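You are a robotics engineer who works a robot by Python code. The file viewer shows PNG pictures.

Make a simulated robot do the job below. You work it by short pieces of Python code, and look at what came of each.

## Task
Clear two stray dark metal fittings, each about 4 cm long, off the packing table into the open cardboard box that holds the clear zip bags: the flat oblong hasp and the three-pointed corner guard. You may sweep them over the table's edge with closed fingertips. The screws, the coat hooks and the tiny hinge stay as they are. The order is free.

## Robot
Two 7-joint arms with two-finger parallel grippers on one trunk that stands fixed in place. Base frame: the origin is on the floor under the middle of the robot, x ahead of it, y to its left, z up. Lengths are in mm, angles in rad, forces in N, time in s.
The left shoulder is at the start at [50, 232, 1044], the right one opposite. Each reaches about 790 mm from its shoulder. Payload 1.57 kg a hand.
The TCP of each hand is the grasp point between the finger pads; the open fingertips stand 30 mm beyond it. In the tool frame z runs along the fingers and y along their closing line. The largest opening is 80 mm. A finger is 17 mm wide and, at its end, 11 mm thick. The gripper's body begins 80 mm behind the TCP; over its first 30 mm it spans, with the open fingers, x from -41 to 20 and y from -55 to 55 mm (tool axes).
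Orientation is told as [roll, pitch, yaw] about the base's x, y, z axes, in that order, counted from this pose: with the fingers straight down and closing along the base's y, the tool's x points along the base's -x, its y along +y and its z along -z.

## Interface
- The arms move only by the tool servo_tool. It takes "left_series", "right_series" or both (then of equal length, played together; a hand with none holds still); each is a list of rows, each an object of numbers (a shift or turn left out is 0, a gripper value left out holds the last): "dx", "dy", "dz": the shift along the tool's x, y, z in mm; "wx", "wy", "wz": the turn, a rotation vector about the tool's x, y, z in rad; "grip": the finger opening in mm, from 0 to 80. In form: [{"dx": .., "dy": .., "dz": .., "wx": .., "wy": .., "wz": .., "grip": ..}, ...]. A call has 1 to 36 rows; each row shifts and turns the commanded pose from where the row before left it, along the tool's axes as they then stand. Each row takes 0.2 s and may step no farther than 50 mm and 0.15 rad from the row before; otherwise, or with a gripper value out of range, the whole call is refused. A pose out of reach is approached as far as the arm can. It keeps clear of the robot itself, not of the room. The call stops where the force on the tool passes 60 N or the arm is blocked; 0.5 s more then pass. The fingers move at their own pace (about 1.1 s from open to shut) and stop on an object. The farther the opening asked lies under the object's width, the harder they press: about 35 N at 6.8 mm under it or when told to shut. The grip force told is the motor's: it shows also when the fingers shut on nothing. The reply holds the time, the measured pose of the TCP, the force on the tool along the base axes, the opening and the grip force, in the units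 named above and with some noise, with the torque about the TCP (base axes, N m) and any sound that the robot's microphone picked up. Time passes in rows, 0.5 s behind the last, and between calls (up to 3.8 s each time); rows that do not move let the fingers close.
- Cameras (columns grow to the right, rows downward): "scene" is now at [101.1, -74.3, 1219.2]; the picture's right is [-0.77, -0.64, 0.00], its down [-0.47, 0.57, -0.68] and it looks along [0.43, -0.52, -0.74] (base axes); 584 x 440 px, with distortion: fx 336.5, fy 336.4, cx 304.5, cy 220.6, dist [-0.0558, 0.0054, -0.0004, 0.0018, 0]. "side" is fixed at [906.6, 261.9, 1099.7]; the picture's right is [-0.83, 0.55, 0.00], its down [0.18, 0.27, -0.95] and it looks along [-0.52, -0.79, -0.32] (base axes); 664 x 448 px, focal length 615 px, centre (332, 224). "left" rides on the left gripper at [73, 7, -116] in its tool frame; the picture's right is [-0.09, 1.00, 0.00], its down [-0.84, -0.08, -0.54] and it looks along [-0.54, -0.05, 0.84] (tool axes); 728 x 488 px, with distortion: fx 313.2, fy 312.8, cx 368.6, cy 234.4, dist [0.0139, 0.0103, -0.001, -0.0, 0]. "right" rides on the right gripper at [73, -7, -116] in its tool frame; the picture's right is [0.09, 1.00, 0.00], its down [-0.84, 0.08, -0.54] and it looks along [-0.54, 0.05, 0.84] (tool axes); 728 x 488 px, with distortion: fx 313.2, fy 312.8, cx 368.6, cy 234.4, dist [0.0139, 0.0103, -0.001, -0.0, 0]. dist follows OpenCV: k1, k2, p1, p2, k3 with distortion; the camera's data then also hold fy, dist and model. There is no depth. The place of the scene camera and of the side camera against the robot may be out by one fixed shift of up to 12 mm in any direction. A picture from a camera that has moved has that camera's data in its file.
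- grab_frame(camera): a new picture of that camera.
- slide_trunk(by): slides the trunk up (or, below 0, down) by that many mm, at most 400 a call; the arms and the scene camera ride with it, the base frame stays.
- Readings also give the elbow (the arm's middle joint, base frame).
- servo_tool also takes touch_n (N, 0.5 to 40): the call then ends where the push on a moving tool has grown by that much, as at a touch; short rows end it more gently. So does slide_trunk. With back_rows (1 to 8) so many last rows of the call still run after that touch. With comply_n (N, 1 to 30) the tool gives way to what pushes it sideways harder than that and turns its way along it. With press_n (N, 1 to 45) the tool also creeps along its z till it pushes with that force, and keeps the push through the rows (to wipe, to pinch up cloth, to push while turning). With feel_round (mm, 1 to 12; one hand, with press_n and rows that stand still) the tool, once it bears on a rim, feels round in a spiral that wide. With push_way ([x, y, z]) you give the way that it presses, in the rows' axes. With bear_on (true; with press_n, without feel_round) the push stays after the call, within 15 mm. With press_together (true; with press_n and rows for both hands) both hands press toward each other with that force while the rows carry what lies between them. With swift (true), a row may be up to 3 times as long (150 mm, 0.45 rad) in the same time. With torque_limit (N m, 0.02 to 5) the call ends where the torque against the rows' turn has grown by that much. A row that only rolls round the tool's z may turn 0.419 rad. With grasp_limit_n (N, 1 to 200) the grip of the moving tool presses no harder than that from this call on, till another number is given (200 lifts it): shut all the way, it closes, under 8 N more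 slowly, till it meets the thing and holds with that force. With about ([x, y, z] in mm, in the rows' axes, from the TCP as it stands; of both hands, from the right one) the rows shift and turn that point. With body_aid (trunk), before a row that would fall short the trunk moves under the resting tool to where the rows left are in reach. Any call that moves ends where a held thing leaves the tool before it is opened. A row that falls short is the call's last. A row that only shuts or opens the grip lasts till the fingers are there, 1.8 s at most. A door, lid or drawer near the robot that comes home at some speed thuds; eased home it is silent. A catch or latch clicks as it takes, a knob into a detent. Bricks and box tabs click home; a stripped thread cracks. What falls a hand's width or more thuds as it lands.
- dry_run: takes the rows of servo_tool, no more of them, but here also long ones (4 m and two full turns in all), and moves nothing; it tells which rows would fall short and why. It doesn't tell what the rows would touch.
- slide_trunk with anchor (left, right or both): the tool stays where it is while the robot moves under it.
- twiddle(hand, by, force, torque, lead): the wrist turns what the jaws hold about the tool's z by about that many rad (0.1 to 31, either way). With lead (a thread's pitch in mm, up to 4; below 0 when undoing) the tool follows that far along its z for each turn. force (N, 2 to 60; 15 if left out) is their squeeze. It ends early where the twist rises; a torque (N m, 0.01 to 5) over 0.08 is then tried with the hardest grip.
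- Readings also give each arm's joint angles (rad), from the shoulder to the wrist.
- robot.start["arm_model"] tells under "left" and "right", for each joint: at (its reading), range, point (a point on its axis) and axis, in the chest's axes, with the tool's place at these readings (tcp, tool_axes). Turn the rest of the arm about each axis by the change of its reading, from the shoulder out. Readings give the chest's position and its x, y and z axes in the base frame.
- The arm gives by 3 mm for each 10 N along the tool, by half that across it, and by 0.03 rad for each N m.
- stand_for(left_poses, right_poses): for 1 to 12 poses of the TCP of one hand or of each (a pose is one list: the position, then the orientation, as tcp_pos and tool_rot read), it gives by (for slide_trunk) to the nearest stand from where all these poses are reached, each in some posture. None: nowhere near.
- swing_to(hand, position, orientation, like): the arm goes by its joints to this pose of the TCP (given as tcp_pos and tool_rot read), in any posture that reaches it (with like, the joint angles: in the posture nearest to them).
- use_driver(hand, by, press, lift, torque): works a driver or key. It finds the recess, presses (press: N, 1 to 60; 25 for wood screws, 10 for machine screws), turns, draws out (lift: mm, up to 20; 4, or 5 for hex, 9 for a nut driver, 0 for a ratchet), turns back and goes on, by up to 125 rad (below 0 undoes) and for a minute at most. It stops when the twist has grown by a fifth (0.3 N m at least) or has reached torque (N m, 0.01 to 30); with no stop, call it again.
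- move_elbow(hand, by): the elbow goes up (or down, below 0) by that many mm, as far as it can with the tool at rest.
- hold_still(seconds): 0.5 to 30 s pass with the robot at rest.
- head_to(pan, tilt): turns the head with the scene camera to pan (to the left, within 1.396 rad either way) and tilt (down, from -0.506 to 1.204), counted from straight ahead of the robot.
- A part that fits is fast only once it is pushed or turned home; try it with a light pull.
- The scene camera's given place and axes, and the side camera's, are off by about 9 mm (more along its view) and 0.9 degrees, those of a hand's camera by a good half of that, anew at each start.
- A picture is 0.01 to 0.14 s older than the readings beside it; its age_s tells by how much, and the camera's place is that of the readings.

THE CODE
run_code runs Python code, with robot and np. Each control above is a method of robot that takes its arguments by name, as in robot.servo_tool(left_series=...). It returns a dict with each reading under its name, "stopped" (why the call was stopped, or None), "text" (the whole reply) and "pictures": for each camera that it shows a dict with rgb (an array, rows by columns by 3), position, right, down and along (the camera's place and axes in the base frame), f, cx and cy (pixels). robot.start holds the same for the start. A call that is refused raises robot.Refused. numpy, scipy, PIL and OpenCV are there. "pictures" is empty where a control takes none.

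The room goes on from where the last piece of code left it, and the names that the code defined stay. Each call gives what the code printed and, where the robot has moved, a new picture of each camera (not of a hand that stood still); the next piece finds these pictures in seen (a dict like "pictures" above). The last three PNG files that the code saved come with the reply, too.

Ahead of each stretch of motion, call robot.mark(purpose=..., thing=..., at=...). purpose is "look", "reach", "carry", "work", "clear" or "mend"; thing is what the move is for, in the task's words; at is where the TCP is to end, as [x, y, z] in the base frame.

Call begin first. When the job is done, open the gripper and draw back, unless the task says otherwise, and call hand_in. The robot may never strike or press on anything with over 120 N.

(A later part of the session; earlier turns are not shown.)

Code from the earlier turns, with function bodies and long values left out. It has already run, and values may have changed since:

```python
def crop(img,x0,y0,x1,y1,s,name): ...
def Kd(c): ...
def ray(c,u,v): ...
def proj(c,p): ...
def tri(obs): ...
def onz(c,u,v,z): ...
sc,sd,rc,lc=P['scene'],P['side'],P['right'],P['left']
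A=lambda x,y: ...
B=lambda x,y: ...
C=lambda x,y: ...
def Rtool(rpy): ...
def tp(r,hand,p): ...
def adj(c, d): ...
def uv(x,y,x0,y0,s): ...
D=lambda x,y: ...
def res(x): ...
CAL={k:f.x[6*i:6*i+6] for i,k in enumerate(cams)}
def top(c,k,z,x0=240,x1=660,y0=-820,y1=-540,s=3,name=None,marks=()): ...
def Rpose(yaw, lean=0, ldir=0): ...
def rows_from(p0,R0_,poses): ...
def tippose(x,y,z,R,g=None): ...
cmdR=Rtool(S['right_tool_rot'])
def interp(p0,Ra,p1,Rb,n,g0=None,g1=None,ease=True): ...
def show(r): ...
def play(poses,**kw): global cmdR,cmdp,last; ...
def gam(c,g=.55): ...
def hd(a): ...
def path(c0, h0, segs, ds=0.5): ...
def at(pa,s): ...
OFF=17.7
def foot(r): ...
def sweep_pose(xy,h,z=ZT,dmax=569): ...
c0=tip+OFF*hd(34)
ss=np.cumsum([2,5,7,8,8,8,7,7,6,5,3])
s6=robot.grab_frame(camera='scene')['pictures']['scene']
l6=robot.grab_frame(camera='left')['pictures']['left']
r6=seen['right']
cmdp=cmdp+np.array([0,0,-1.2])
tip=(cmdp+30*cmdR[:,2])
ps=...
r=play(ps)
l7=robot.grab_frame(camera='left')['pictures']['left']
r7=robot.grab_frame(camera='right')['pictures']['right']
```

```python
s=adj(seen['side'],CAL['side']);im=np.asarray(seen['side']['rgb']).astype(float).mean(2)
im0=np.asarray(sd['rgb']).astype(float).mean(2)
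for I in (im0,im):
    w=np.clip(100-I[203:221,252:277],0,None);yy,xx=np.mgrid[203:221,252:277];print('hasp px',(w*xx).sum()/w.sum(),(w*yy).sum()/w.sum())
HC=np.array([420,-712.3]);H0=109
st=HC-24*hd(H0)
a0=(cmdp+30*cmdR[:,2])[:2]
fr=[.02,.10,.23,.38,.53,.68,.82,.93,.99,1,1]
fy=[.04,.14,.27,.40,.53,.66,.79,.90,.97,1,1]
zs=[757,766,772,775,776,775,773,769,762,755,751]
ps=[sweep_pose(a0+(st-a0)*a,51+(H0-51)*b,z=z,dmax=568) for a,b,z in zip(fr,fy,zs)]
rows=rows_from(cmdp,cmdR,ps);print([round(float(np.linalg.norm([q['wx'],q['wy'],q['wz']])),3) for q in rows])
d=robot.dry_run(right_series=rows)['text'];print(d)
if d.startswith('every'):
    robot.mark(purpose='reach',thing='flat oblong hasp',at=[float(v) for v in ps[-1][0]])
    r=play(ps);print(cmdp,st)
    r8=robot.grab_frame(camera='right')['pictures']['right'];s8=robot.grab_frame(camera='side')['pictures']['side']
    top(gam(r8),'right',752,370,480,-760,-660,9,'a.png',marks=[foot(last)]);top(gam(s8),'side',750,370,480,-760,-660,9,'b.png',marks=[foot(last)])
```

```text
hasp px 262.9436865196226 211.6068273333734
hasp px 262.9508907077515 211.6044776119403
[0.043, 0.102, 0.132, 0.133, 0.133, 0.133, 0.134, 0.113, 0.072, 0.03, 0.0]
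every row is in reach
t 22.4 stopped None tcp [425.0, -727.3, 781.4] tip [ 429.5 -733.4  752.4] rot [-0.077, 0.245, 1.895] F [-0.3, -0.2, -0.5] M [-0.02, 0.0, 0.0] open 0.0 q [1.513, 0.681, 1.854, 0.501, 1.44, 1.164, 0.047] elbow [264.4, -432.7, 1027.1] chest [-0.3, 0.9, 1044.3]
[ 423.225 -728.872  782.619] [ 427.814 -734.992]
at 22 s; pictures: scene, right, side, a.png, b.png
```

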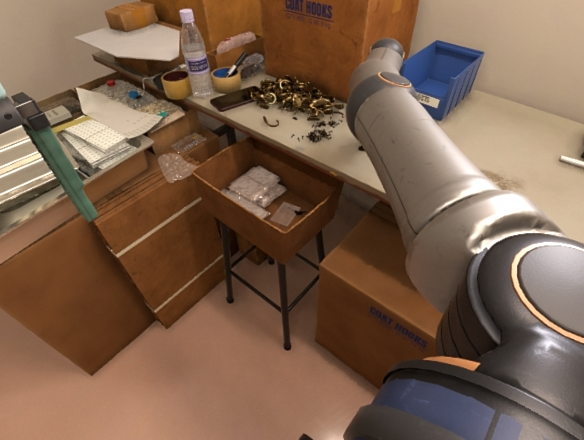

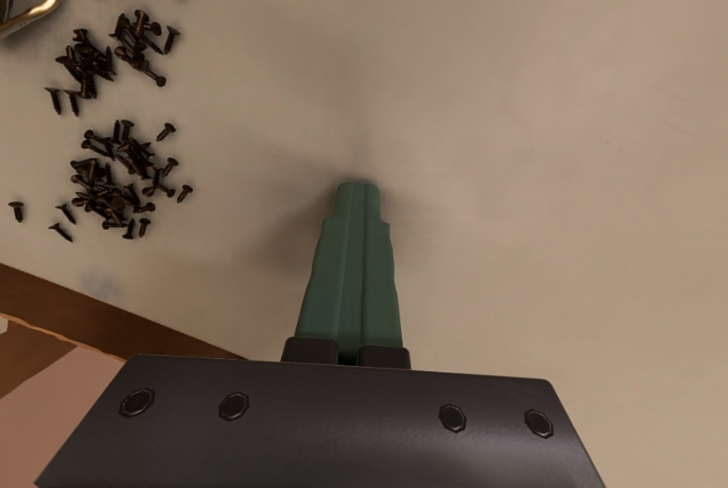

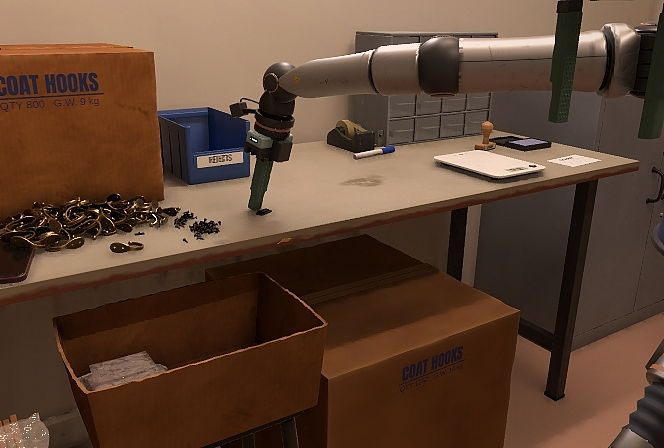

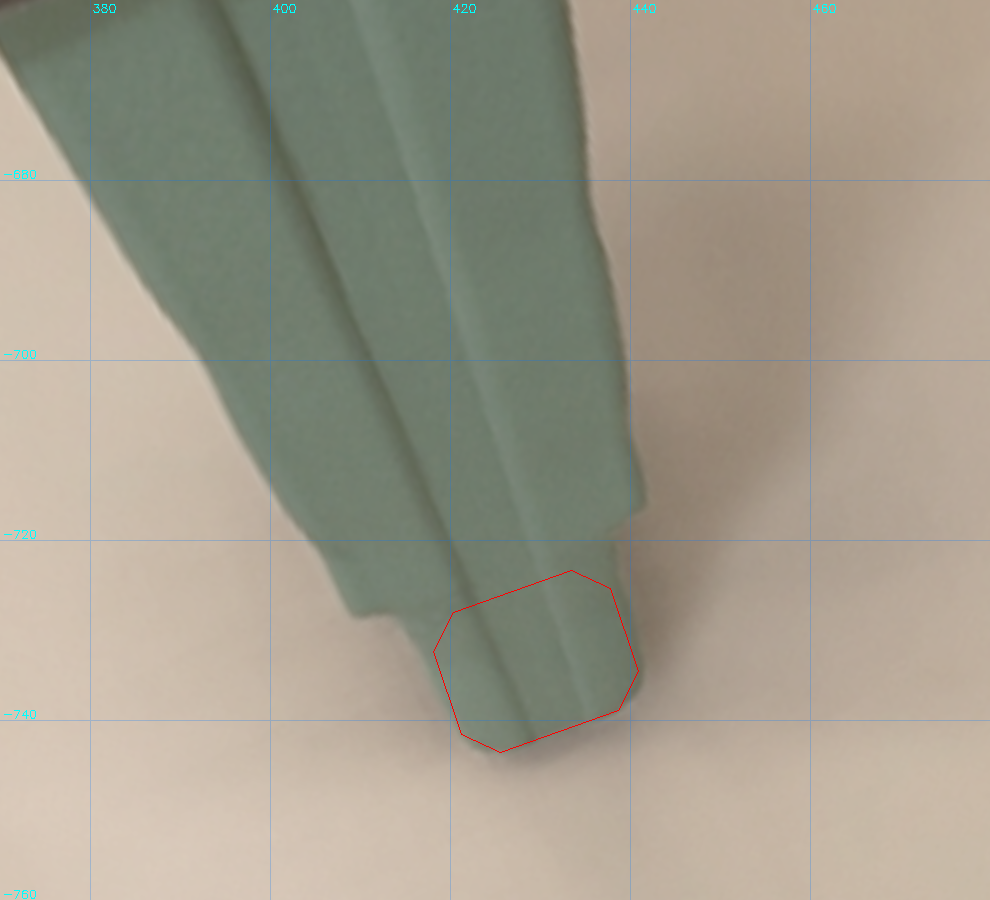

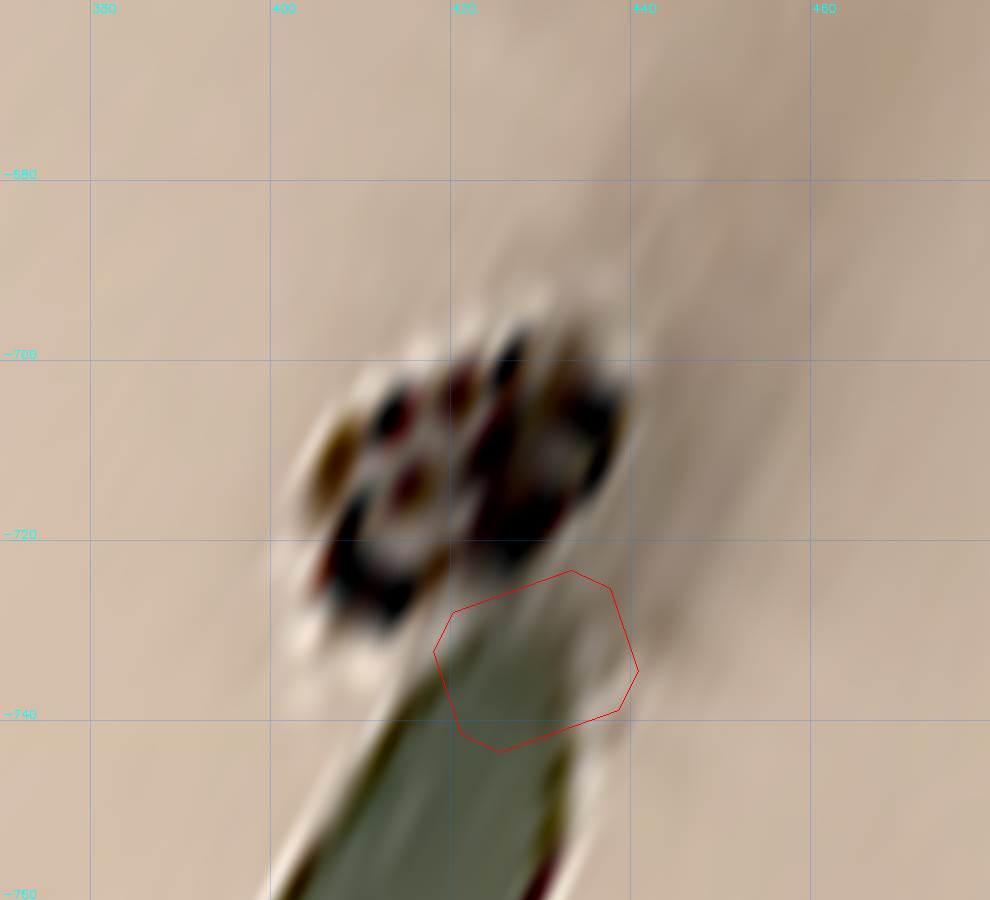

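```python
OFF=17
c0=st+OFF*hd(H0)+.8*hd(H0+90)
PH=path(c0,H0,[(7,0),(38*np.radians(70),-70),(140,0)])
for s in (0,7,53.4,100,160,175): print(s,at(PH,s))
ss=np.cumsum([.5,2.5,4]+[4.65]*10+[7,9,10,9,7,4])
ps=[]
for s in ss:
    c,h=at(PH,s);ps.append(sweep_pose(c-OFF*hd(h),h,z=750.3,dmax=568))
print(ss[-1],robot.dry_run(right_series=rows_from(cmdp,cmdR,ps))['text'])
robot.mark(purpose='work',thing='flat oblong hasp',at=[float(v) for v in ps[-1][0]])
r=play(ps,press_n=2.5);print(cmdp)
r9=robot.grab_frame(camera='right')['pictures']['right'];s9=robot.grab_frame(camera='side')['pictures']['side']
top(gam(r9),'right',752,410,550,-710,-590,8,'a.png',marks=[foot(last)]);top(gam(s9),'side',750,410,550,-710,-590,8,'b.png',marks=[foot(last)]);
```

```text
0 (array([ 421.523, -719.179]), 109.0)
7 (array([ 419.244, -712.56 ]), 109.0)
53.4 (array([ 431.239, -670.673]), 39.03883764718388)
100 (array([ 467.454, -641.347]), 39.00000000000023)
160 (array([ 514.083, -603.588]), 39.00000000000023)
175 (array([ 525.74 , -594.148]), 39.00000000000023)
99.5 every row is in reach
t 26.7 stopped None tcp [454.6, -650.7, 780.5] tip [ 455.9 -652.1  750.6] rot [-0.065, -0.004, 0.683] F [-1.3, 0.1, 2.7] M [-0.01, 0.08, 0.0] open 0.0 q [1.518, 0.559, 1.815, 0.501, 1.417, 1.367, 1.401] elbow [290.4, -406.5, 1027.1] chest [-0.5, 1.3, 1044.3]
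[ 452.495 -650.942  780.948]
at 27 s; pictures: scene, right, side, a.png, b.png
```

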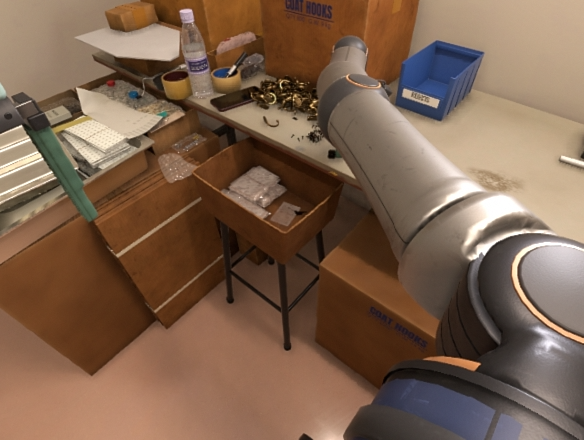

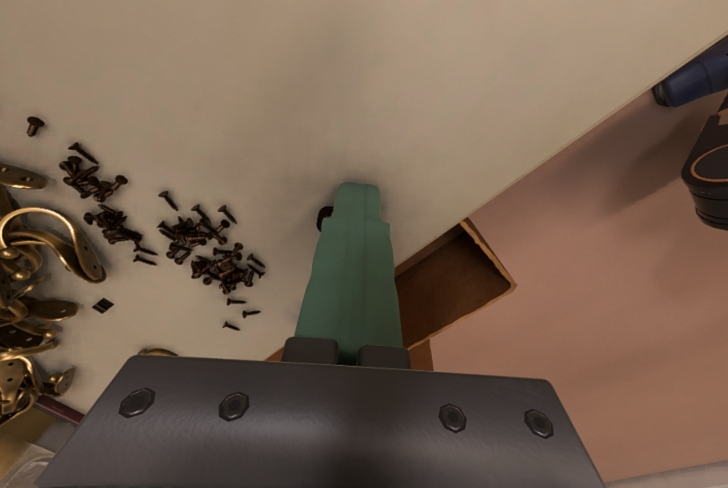

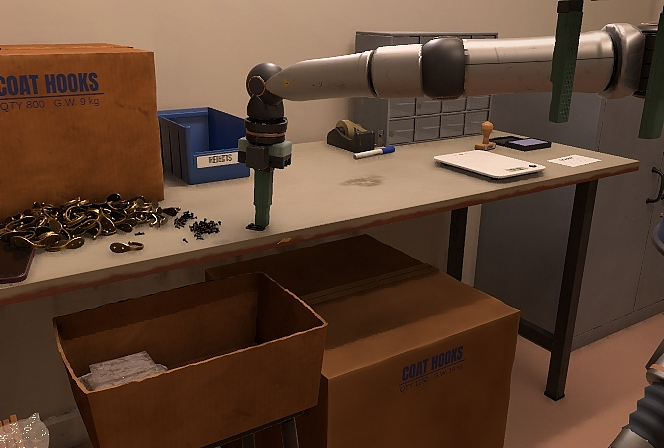

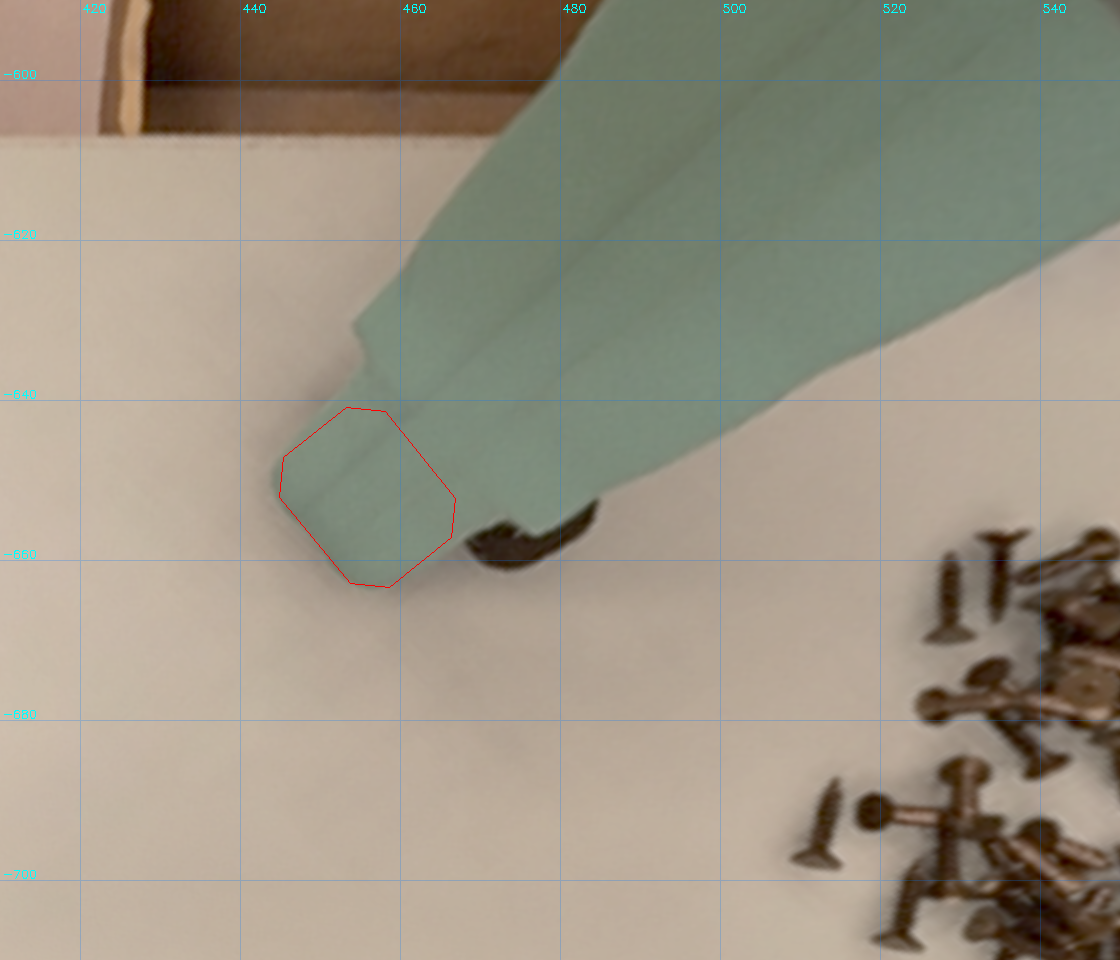

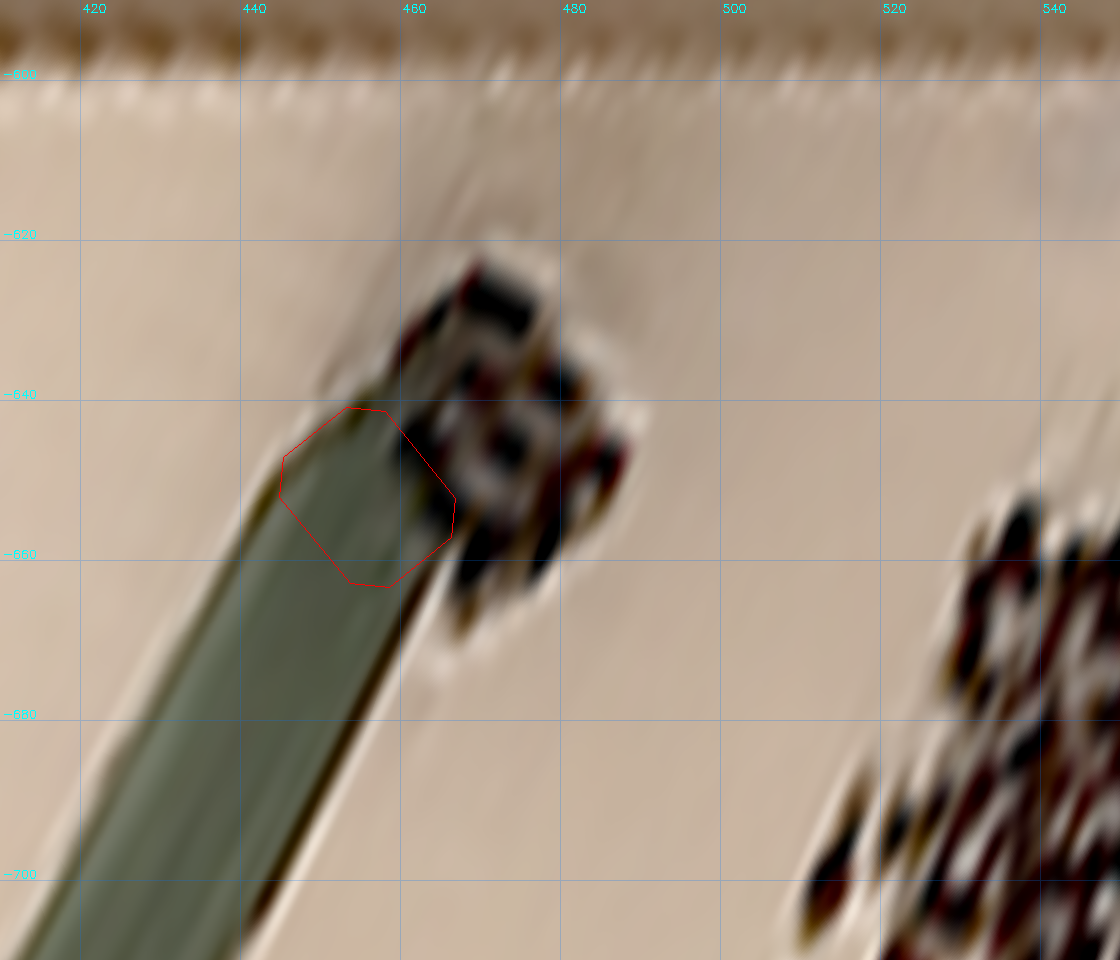

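```python
tip=(cmdp+30*cmdR[:,2])[:2]
ss=np.cumsum([3,7,10,10,10,9,9,8,8,8,7,4])
ps=[sweep_pose(tip+s*hd(40),39+min(1,s/40)*3,z=750.3,dmax=568) for s in ss]
print(ps[-1][0]+30*ps[-1][1][:,2],robot.dry_run(right_series=rows_from(cmdp,cmdR,ps))['text'])
robot.mark(purpose='work',thing='flat oblong hasp',at=[float(v) for v in ps[-1][0]])
r=play(ps);print(r['text'][-80:])
sA=robot.grab_frame(camera='scene')['pictures']['scene'];lA=robot.grab_frame(camera='left')['pictures']['left']
crop(gam(sA)['rgb'],180,120,360,270,6,'a.png');crop(gam(lA)['rgb'],0,120,260,340,4,'b.png')
```

```text
[ 525.096 -592.581  751.658] every row is in reach
t 29.4 stopped None tcp [524.7, -590.0, 778.2] tip [ 527.6 -592.1  748.4] rot [-0.117, -0.026, 0.735] F [0.5, -0.9, 0.0] M [-0.01, 0.04, 0.03] open 0.0 q [1.522, 0.408, 1.813, 0.501, 1.431, 1.309, 1.499] elbow [313.6, -368.1, 1026.8] chest [-0.3, 0.8, 1044.2]
, 0.0], [0.0, 1.0, 0.0003], [0.0, -0.0003, 1.0]]
head pan, tilt: [-0.881, 0.827]
at 29 s; pictures: scene, right, side, a.png, b.png
```

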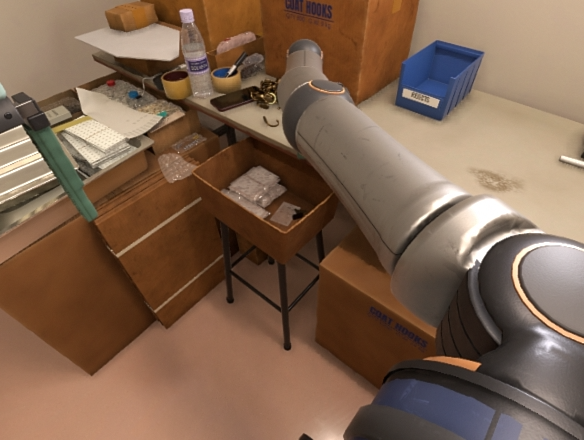

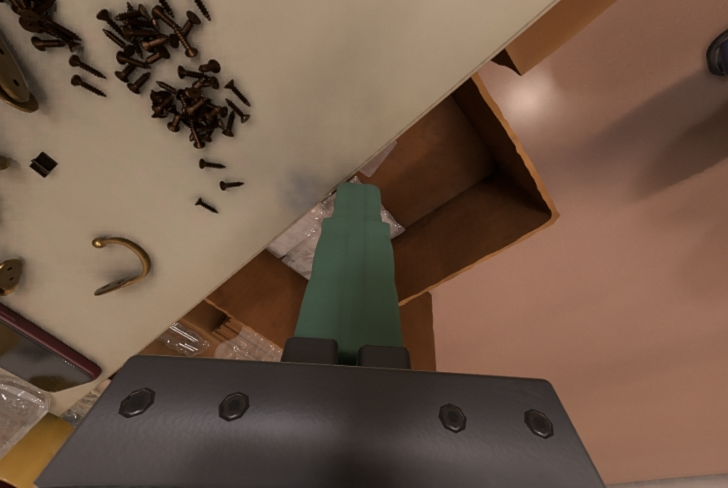

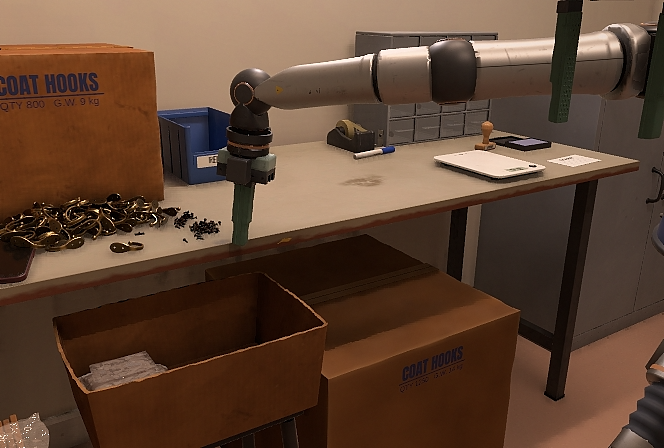

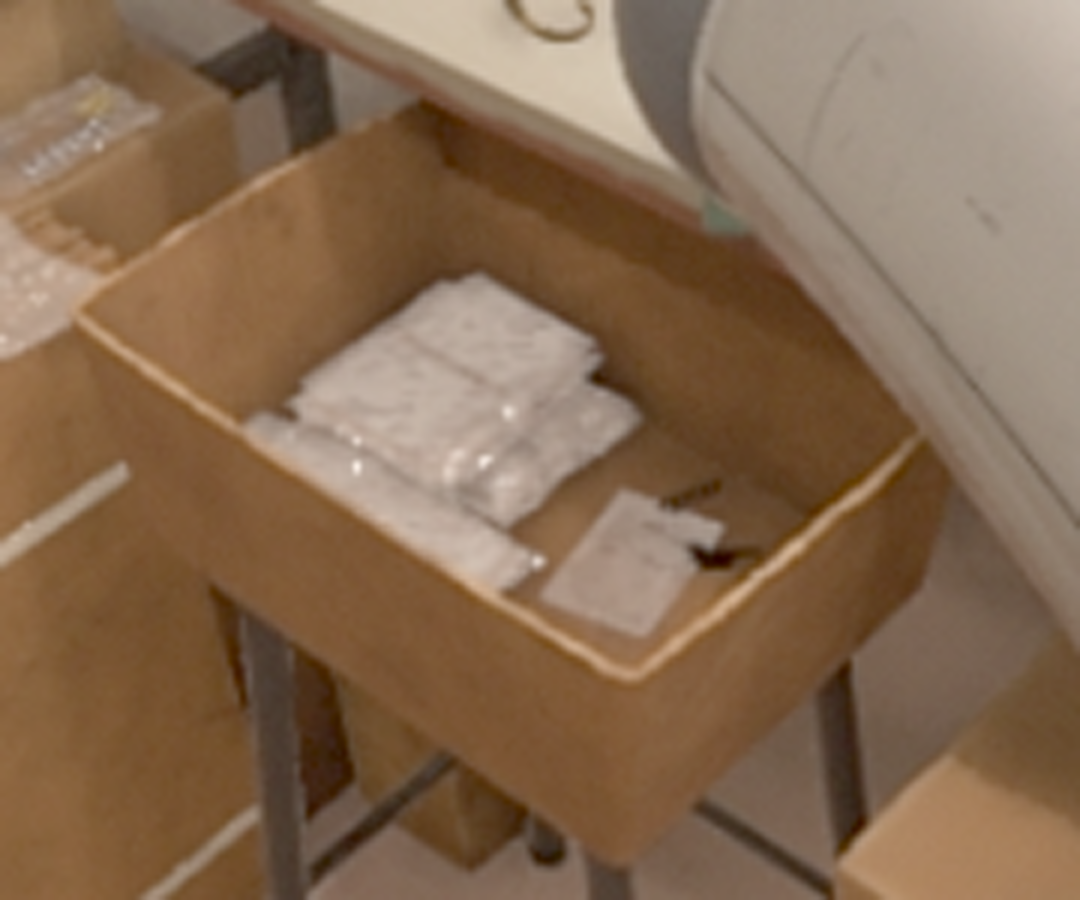

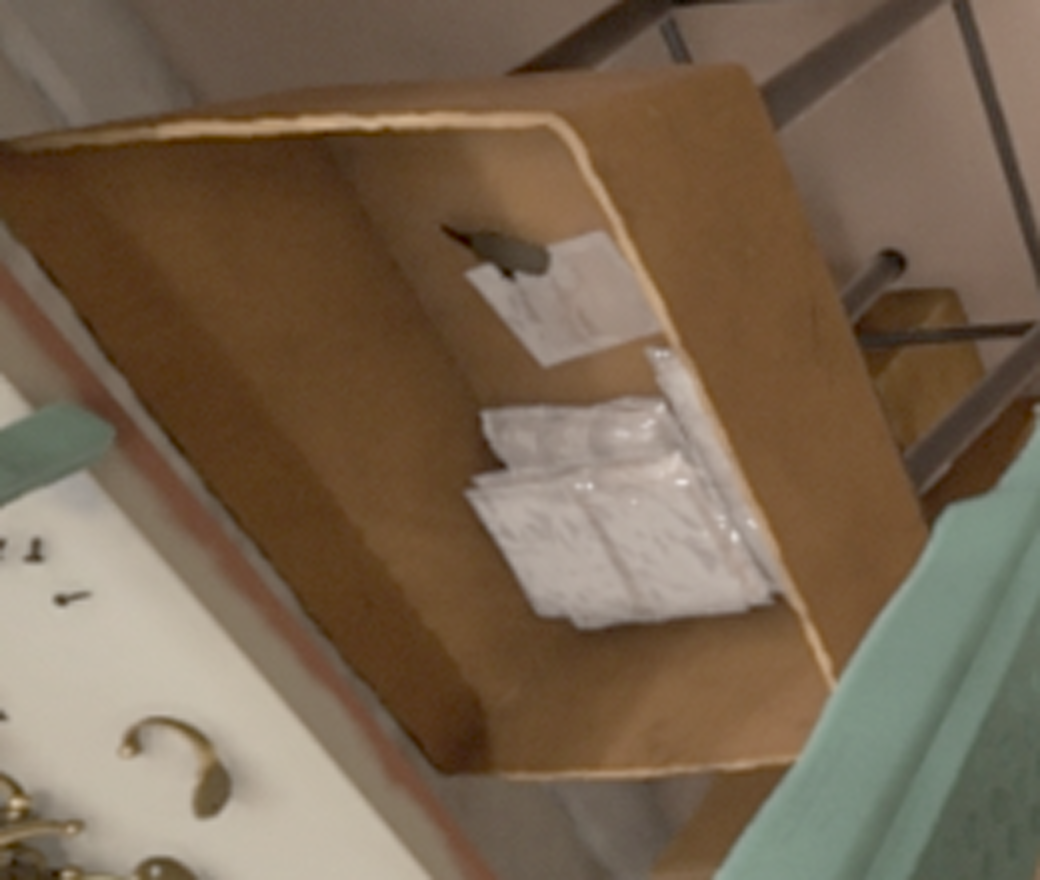

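```python
goal=np.array([400,-520,900.]);Rg=Rpose(30)
ps=interp(cmdp,cmdR,goal,Rg,8)
zs=[792,814,838,860,878,891,898,900];gs=[0,0,16,32,48,64,80,80]
ps=[(np.array([p[0],p[1],z]),R,g) for (p,R,_),z,g in zip(ps,zs,gs)]
d=robot.dry_run(right_series=rows_from(cmdp,cmdR,ps))['text'];print(d)
if d.startswith('every'):
    robot.mark(purpose='clear',thing='flat oblong hasp',at=[float(v) for v in goal])
    r=play(ps);print(r['text'][-80:])
sB=robot.grab_frame(camera='scene')['pictures']['scene'];lB=robot.grab_frame(camera='left')['pictures']['left'];dB=robot.grab_frame(camera='side')['pictures']['side']
crop(gam(sB)['rgb'],180,120,360,270,6,'a.png');crop(gam(lB)['rgb'],0,120,260,340,4,'b.png')
both=np.vstack([np.asarray(sd['rgb'])[180:290,0:380],np.asarray(dB['rgb'])[180:290,0:380]]);crop(both,0,0,380,220,3,'c.png')
```

```text
every row is in reach
t 31.5 stopped None tcp [401.7, -518.9, 900.2] tip [ 401.8 -518.9  870.2] rot [0.0, -0.002, 0.527] F [0.2, 0.7, -0.5] M [-0.01, 0.01, -0.02] open 80.1 q [1.84, -0.035, 1.672, 1.459, 1.297, 1.515, 1.213] elbow [335.5, -243.3, 1120.9] chest [-0.4, 0.9, 1044.3]
1], [0.0, 1.0, 0.0001], [-0.0001, -0.0001, 1.0]]
head pan, tilt: [-0.881, 0.827]
at 31 s; pictures: scene, right, side, a.png, b.png, c.png
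```

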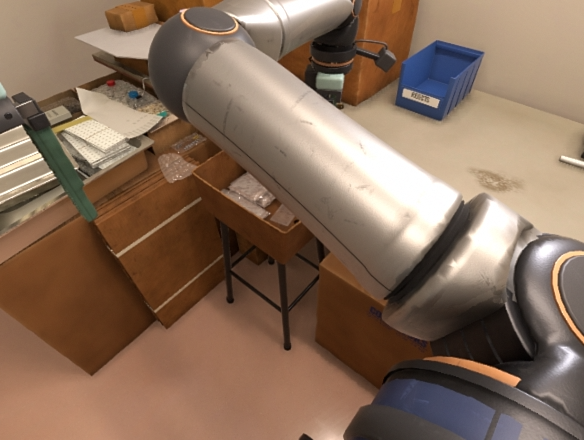

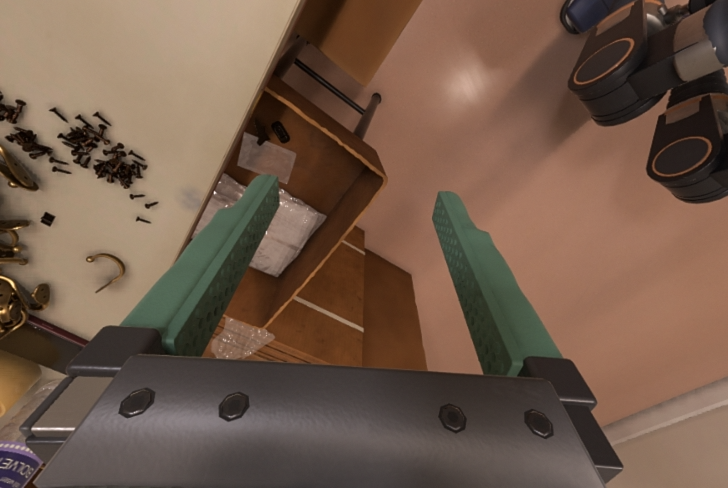

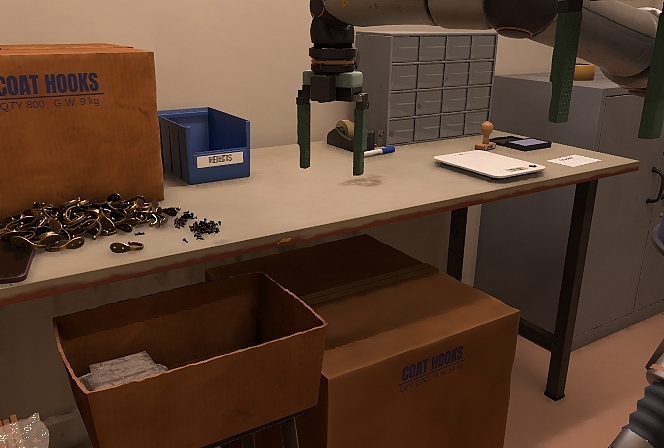

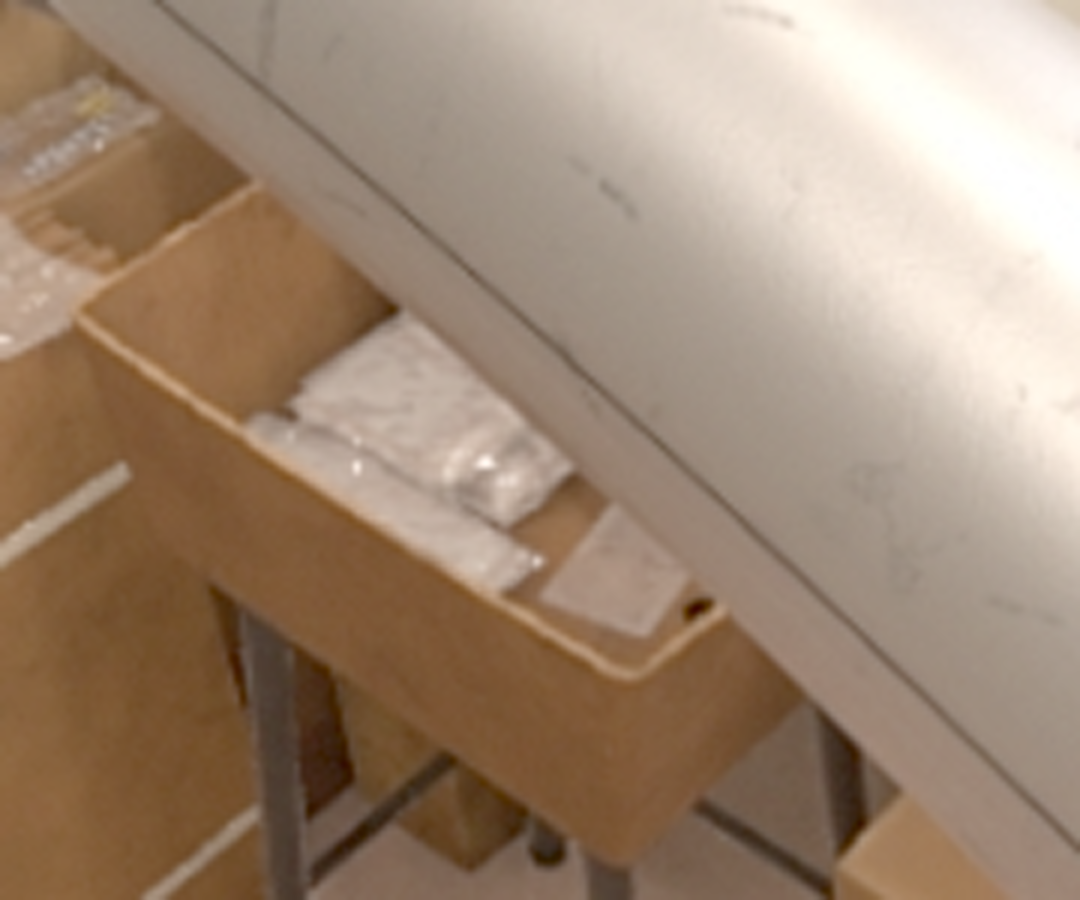

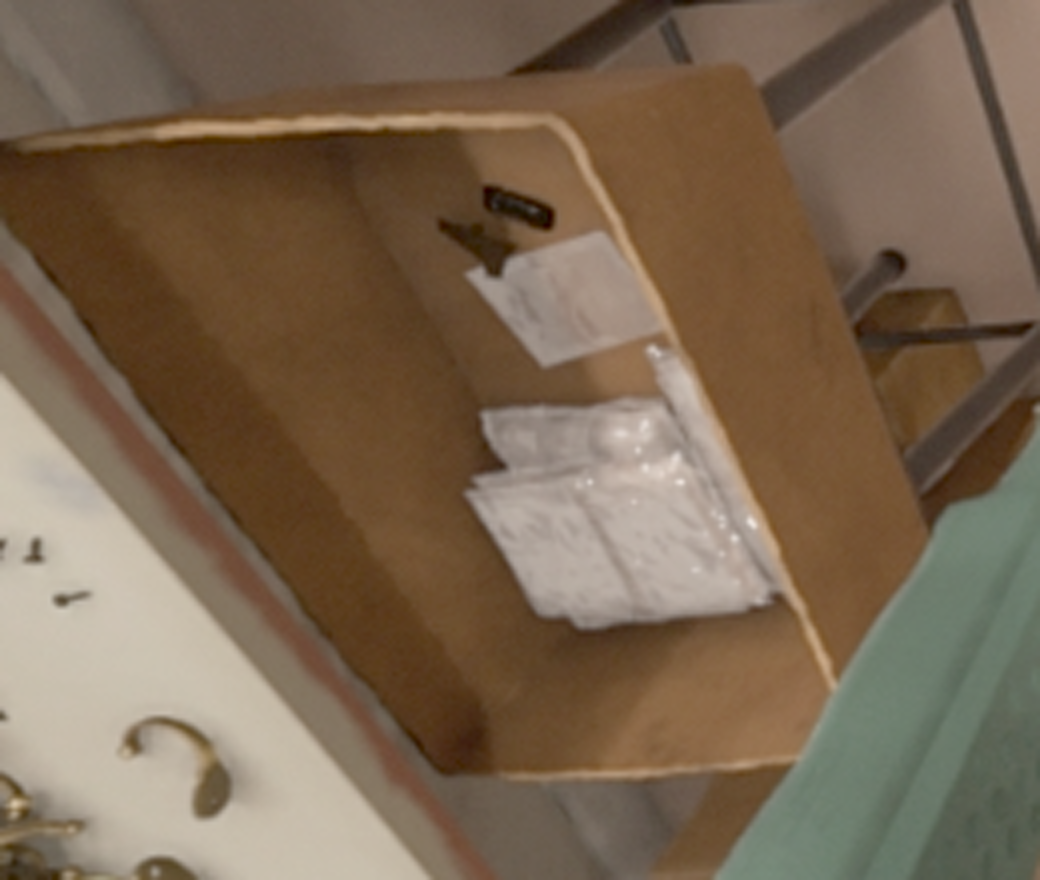

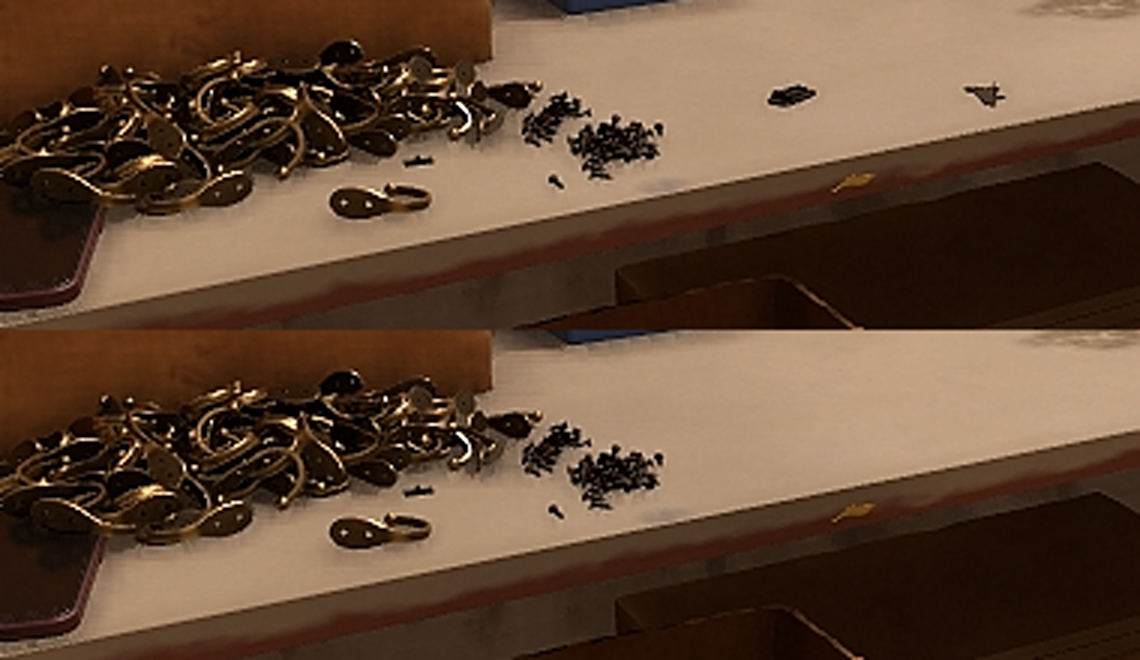

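Request:
hand_in()

```text
Handed in.
```

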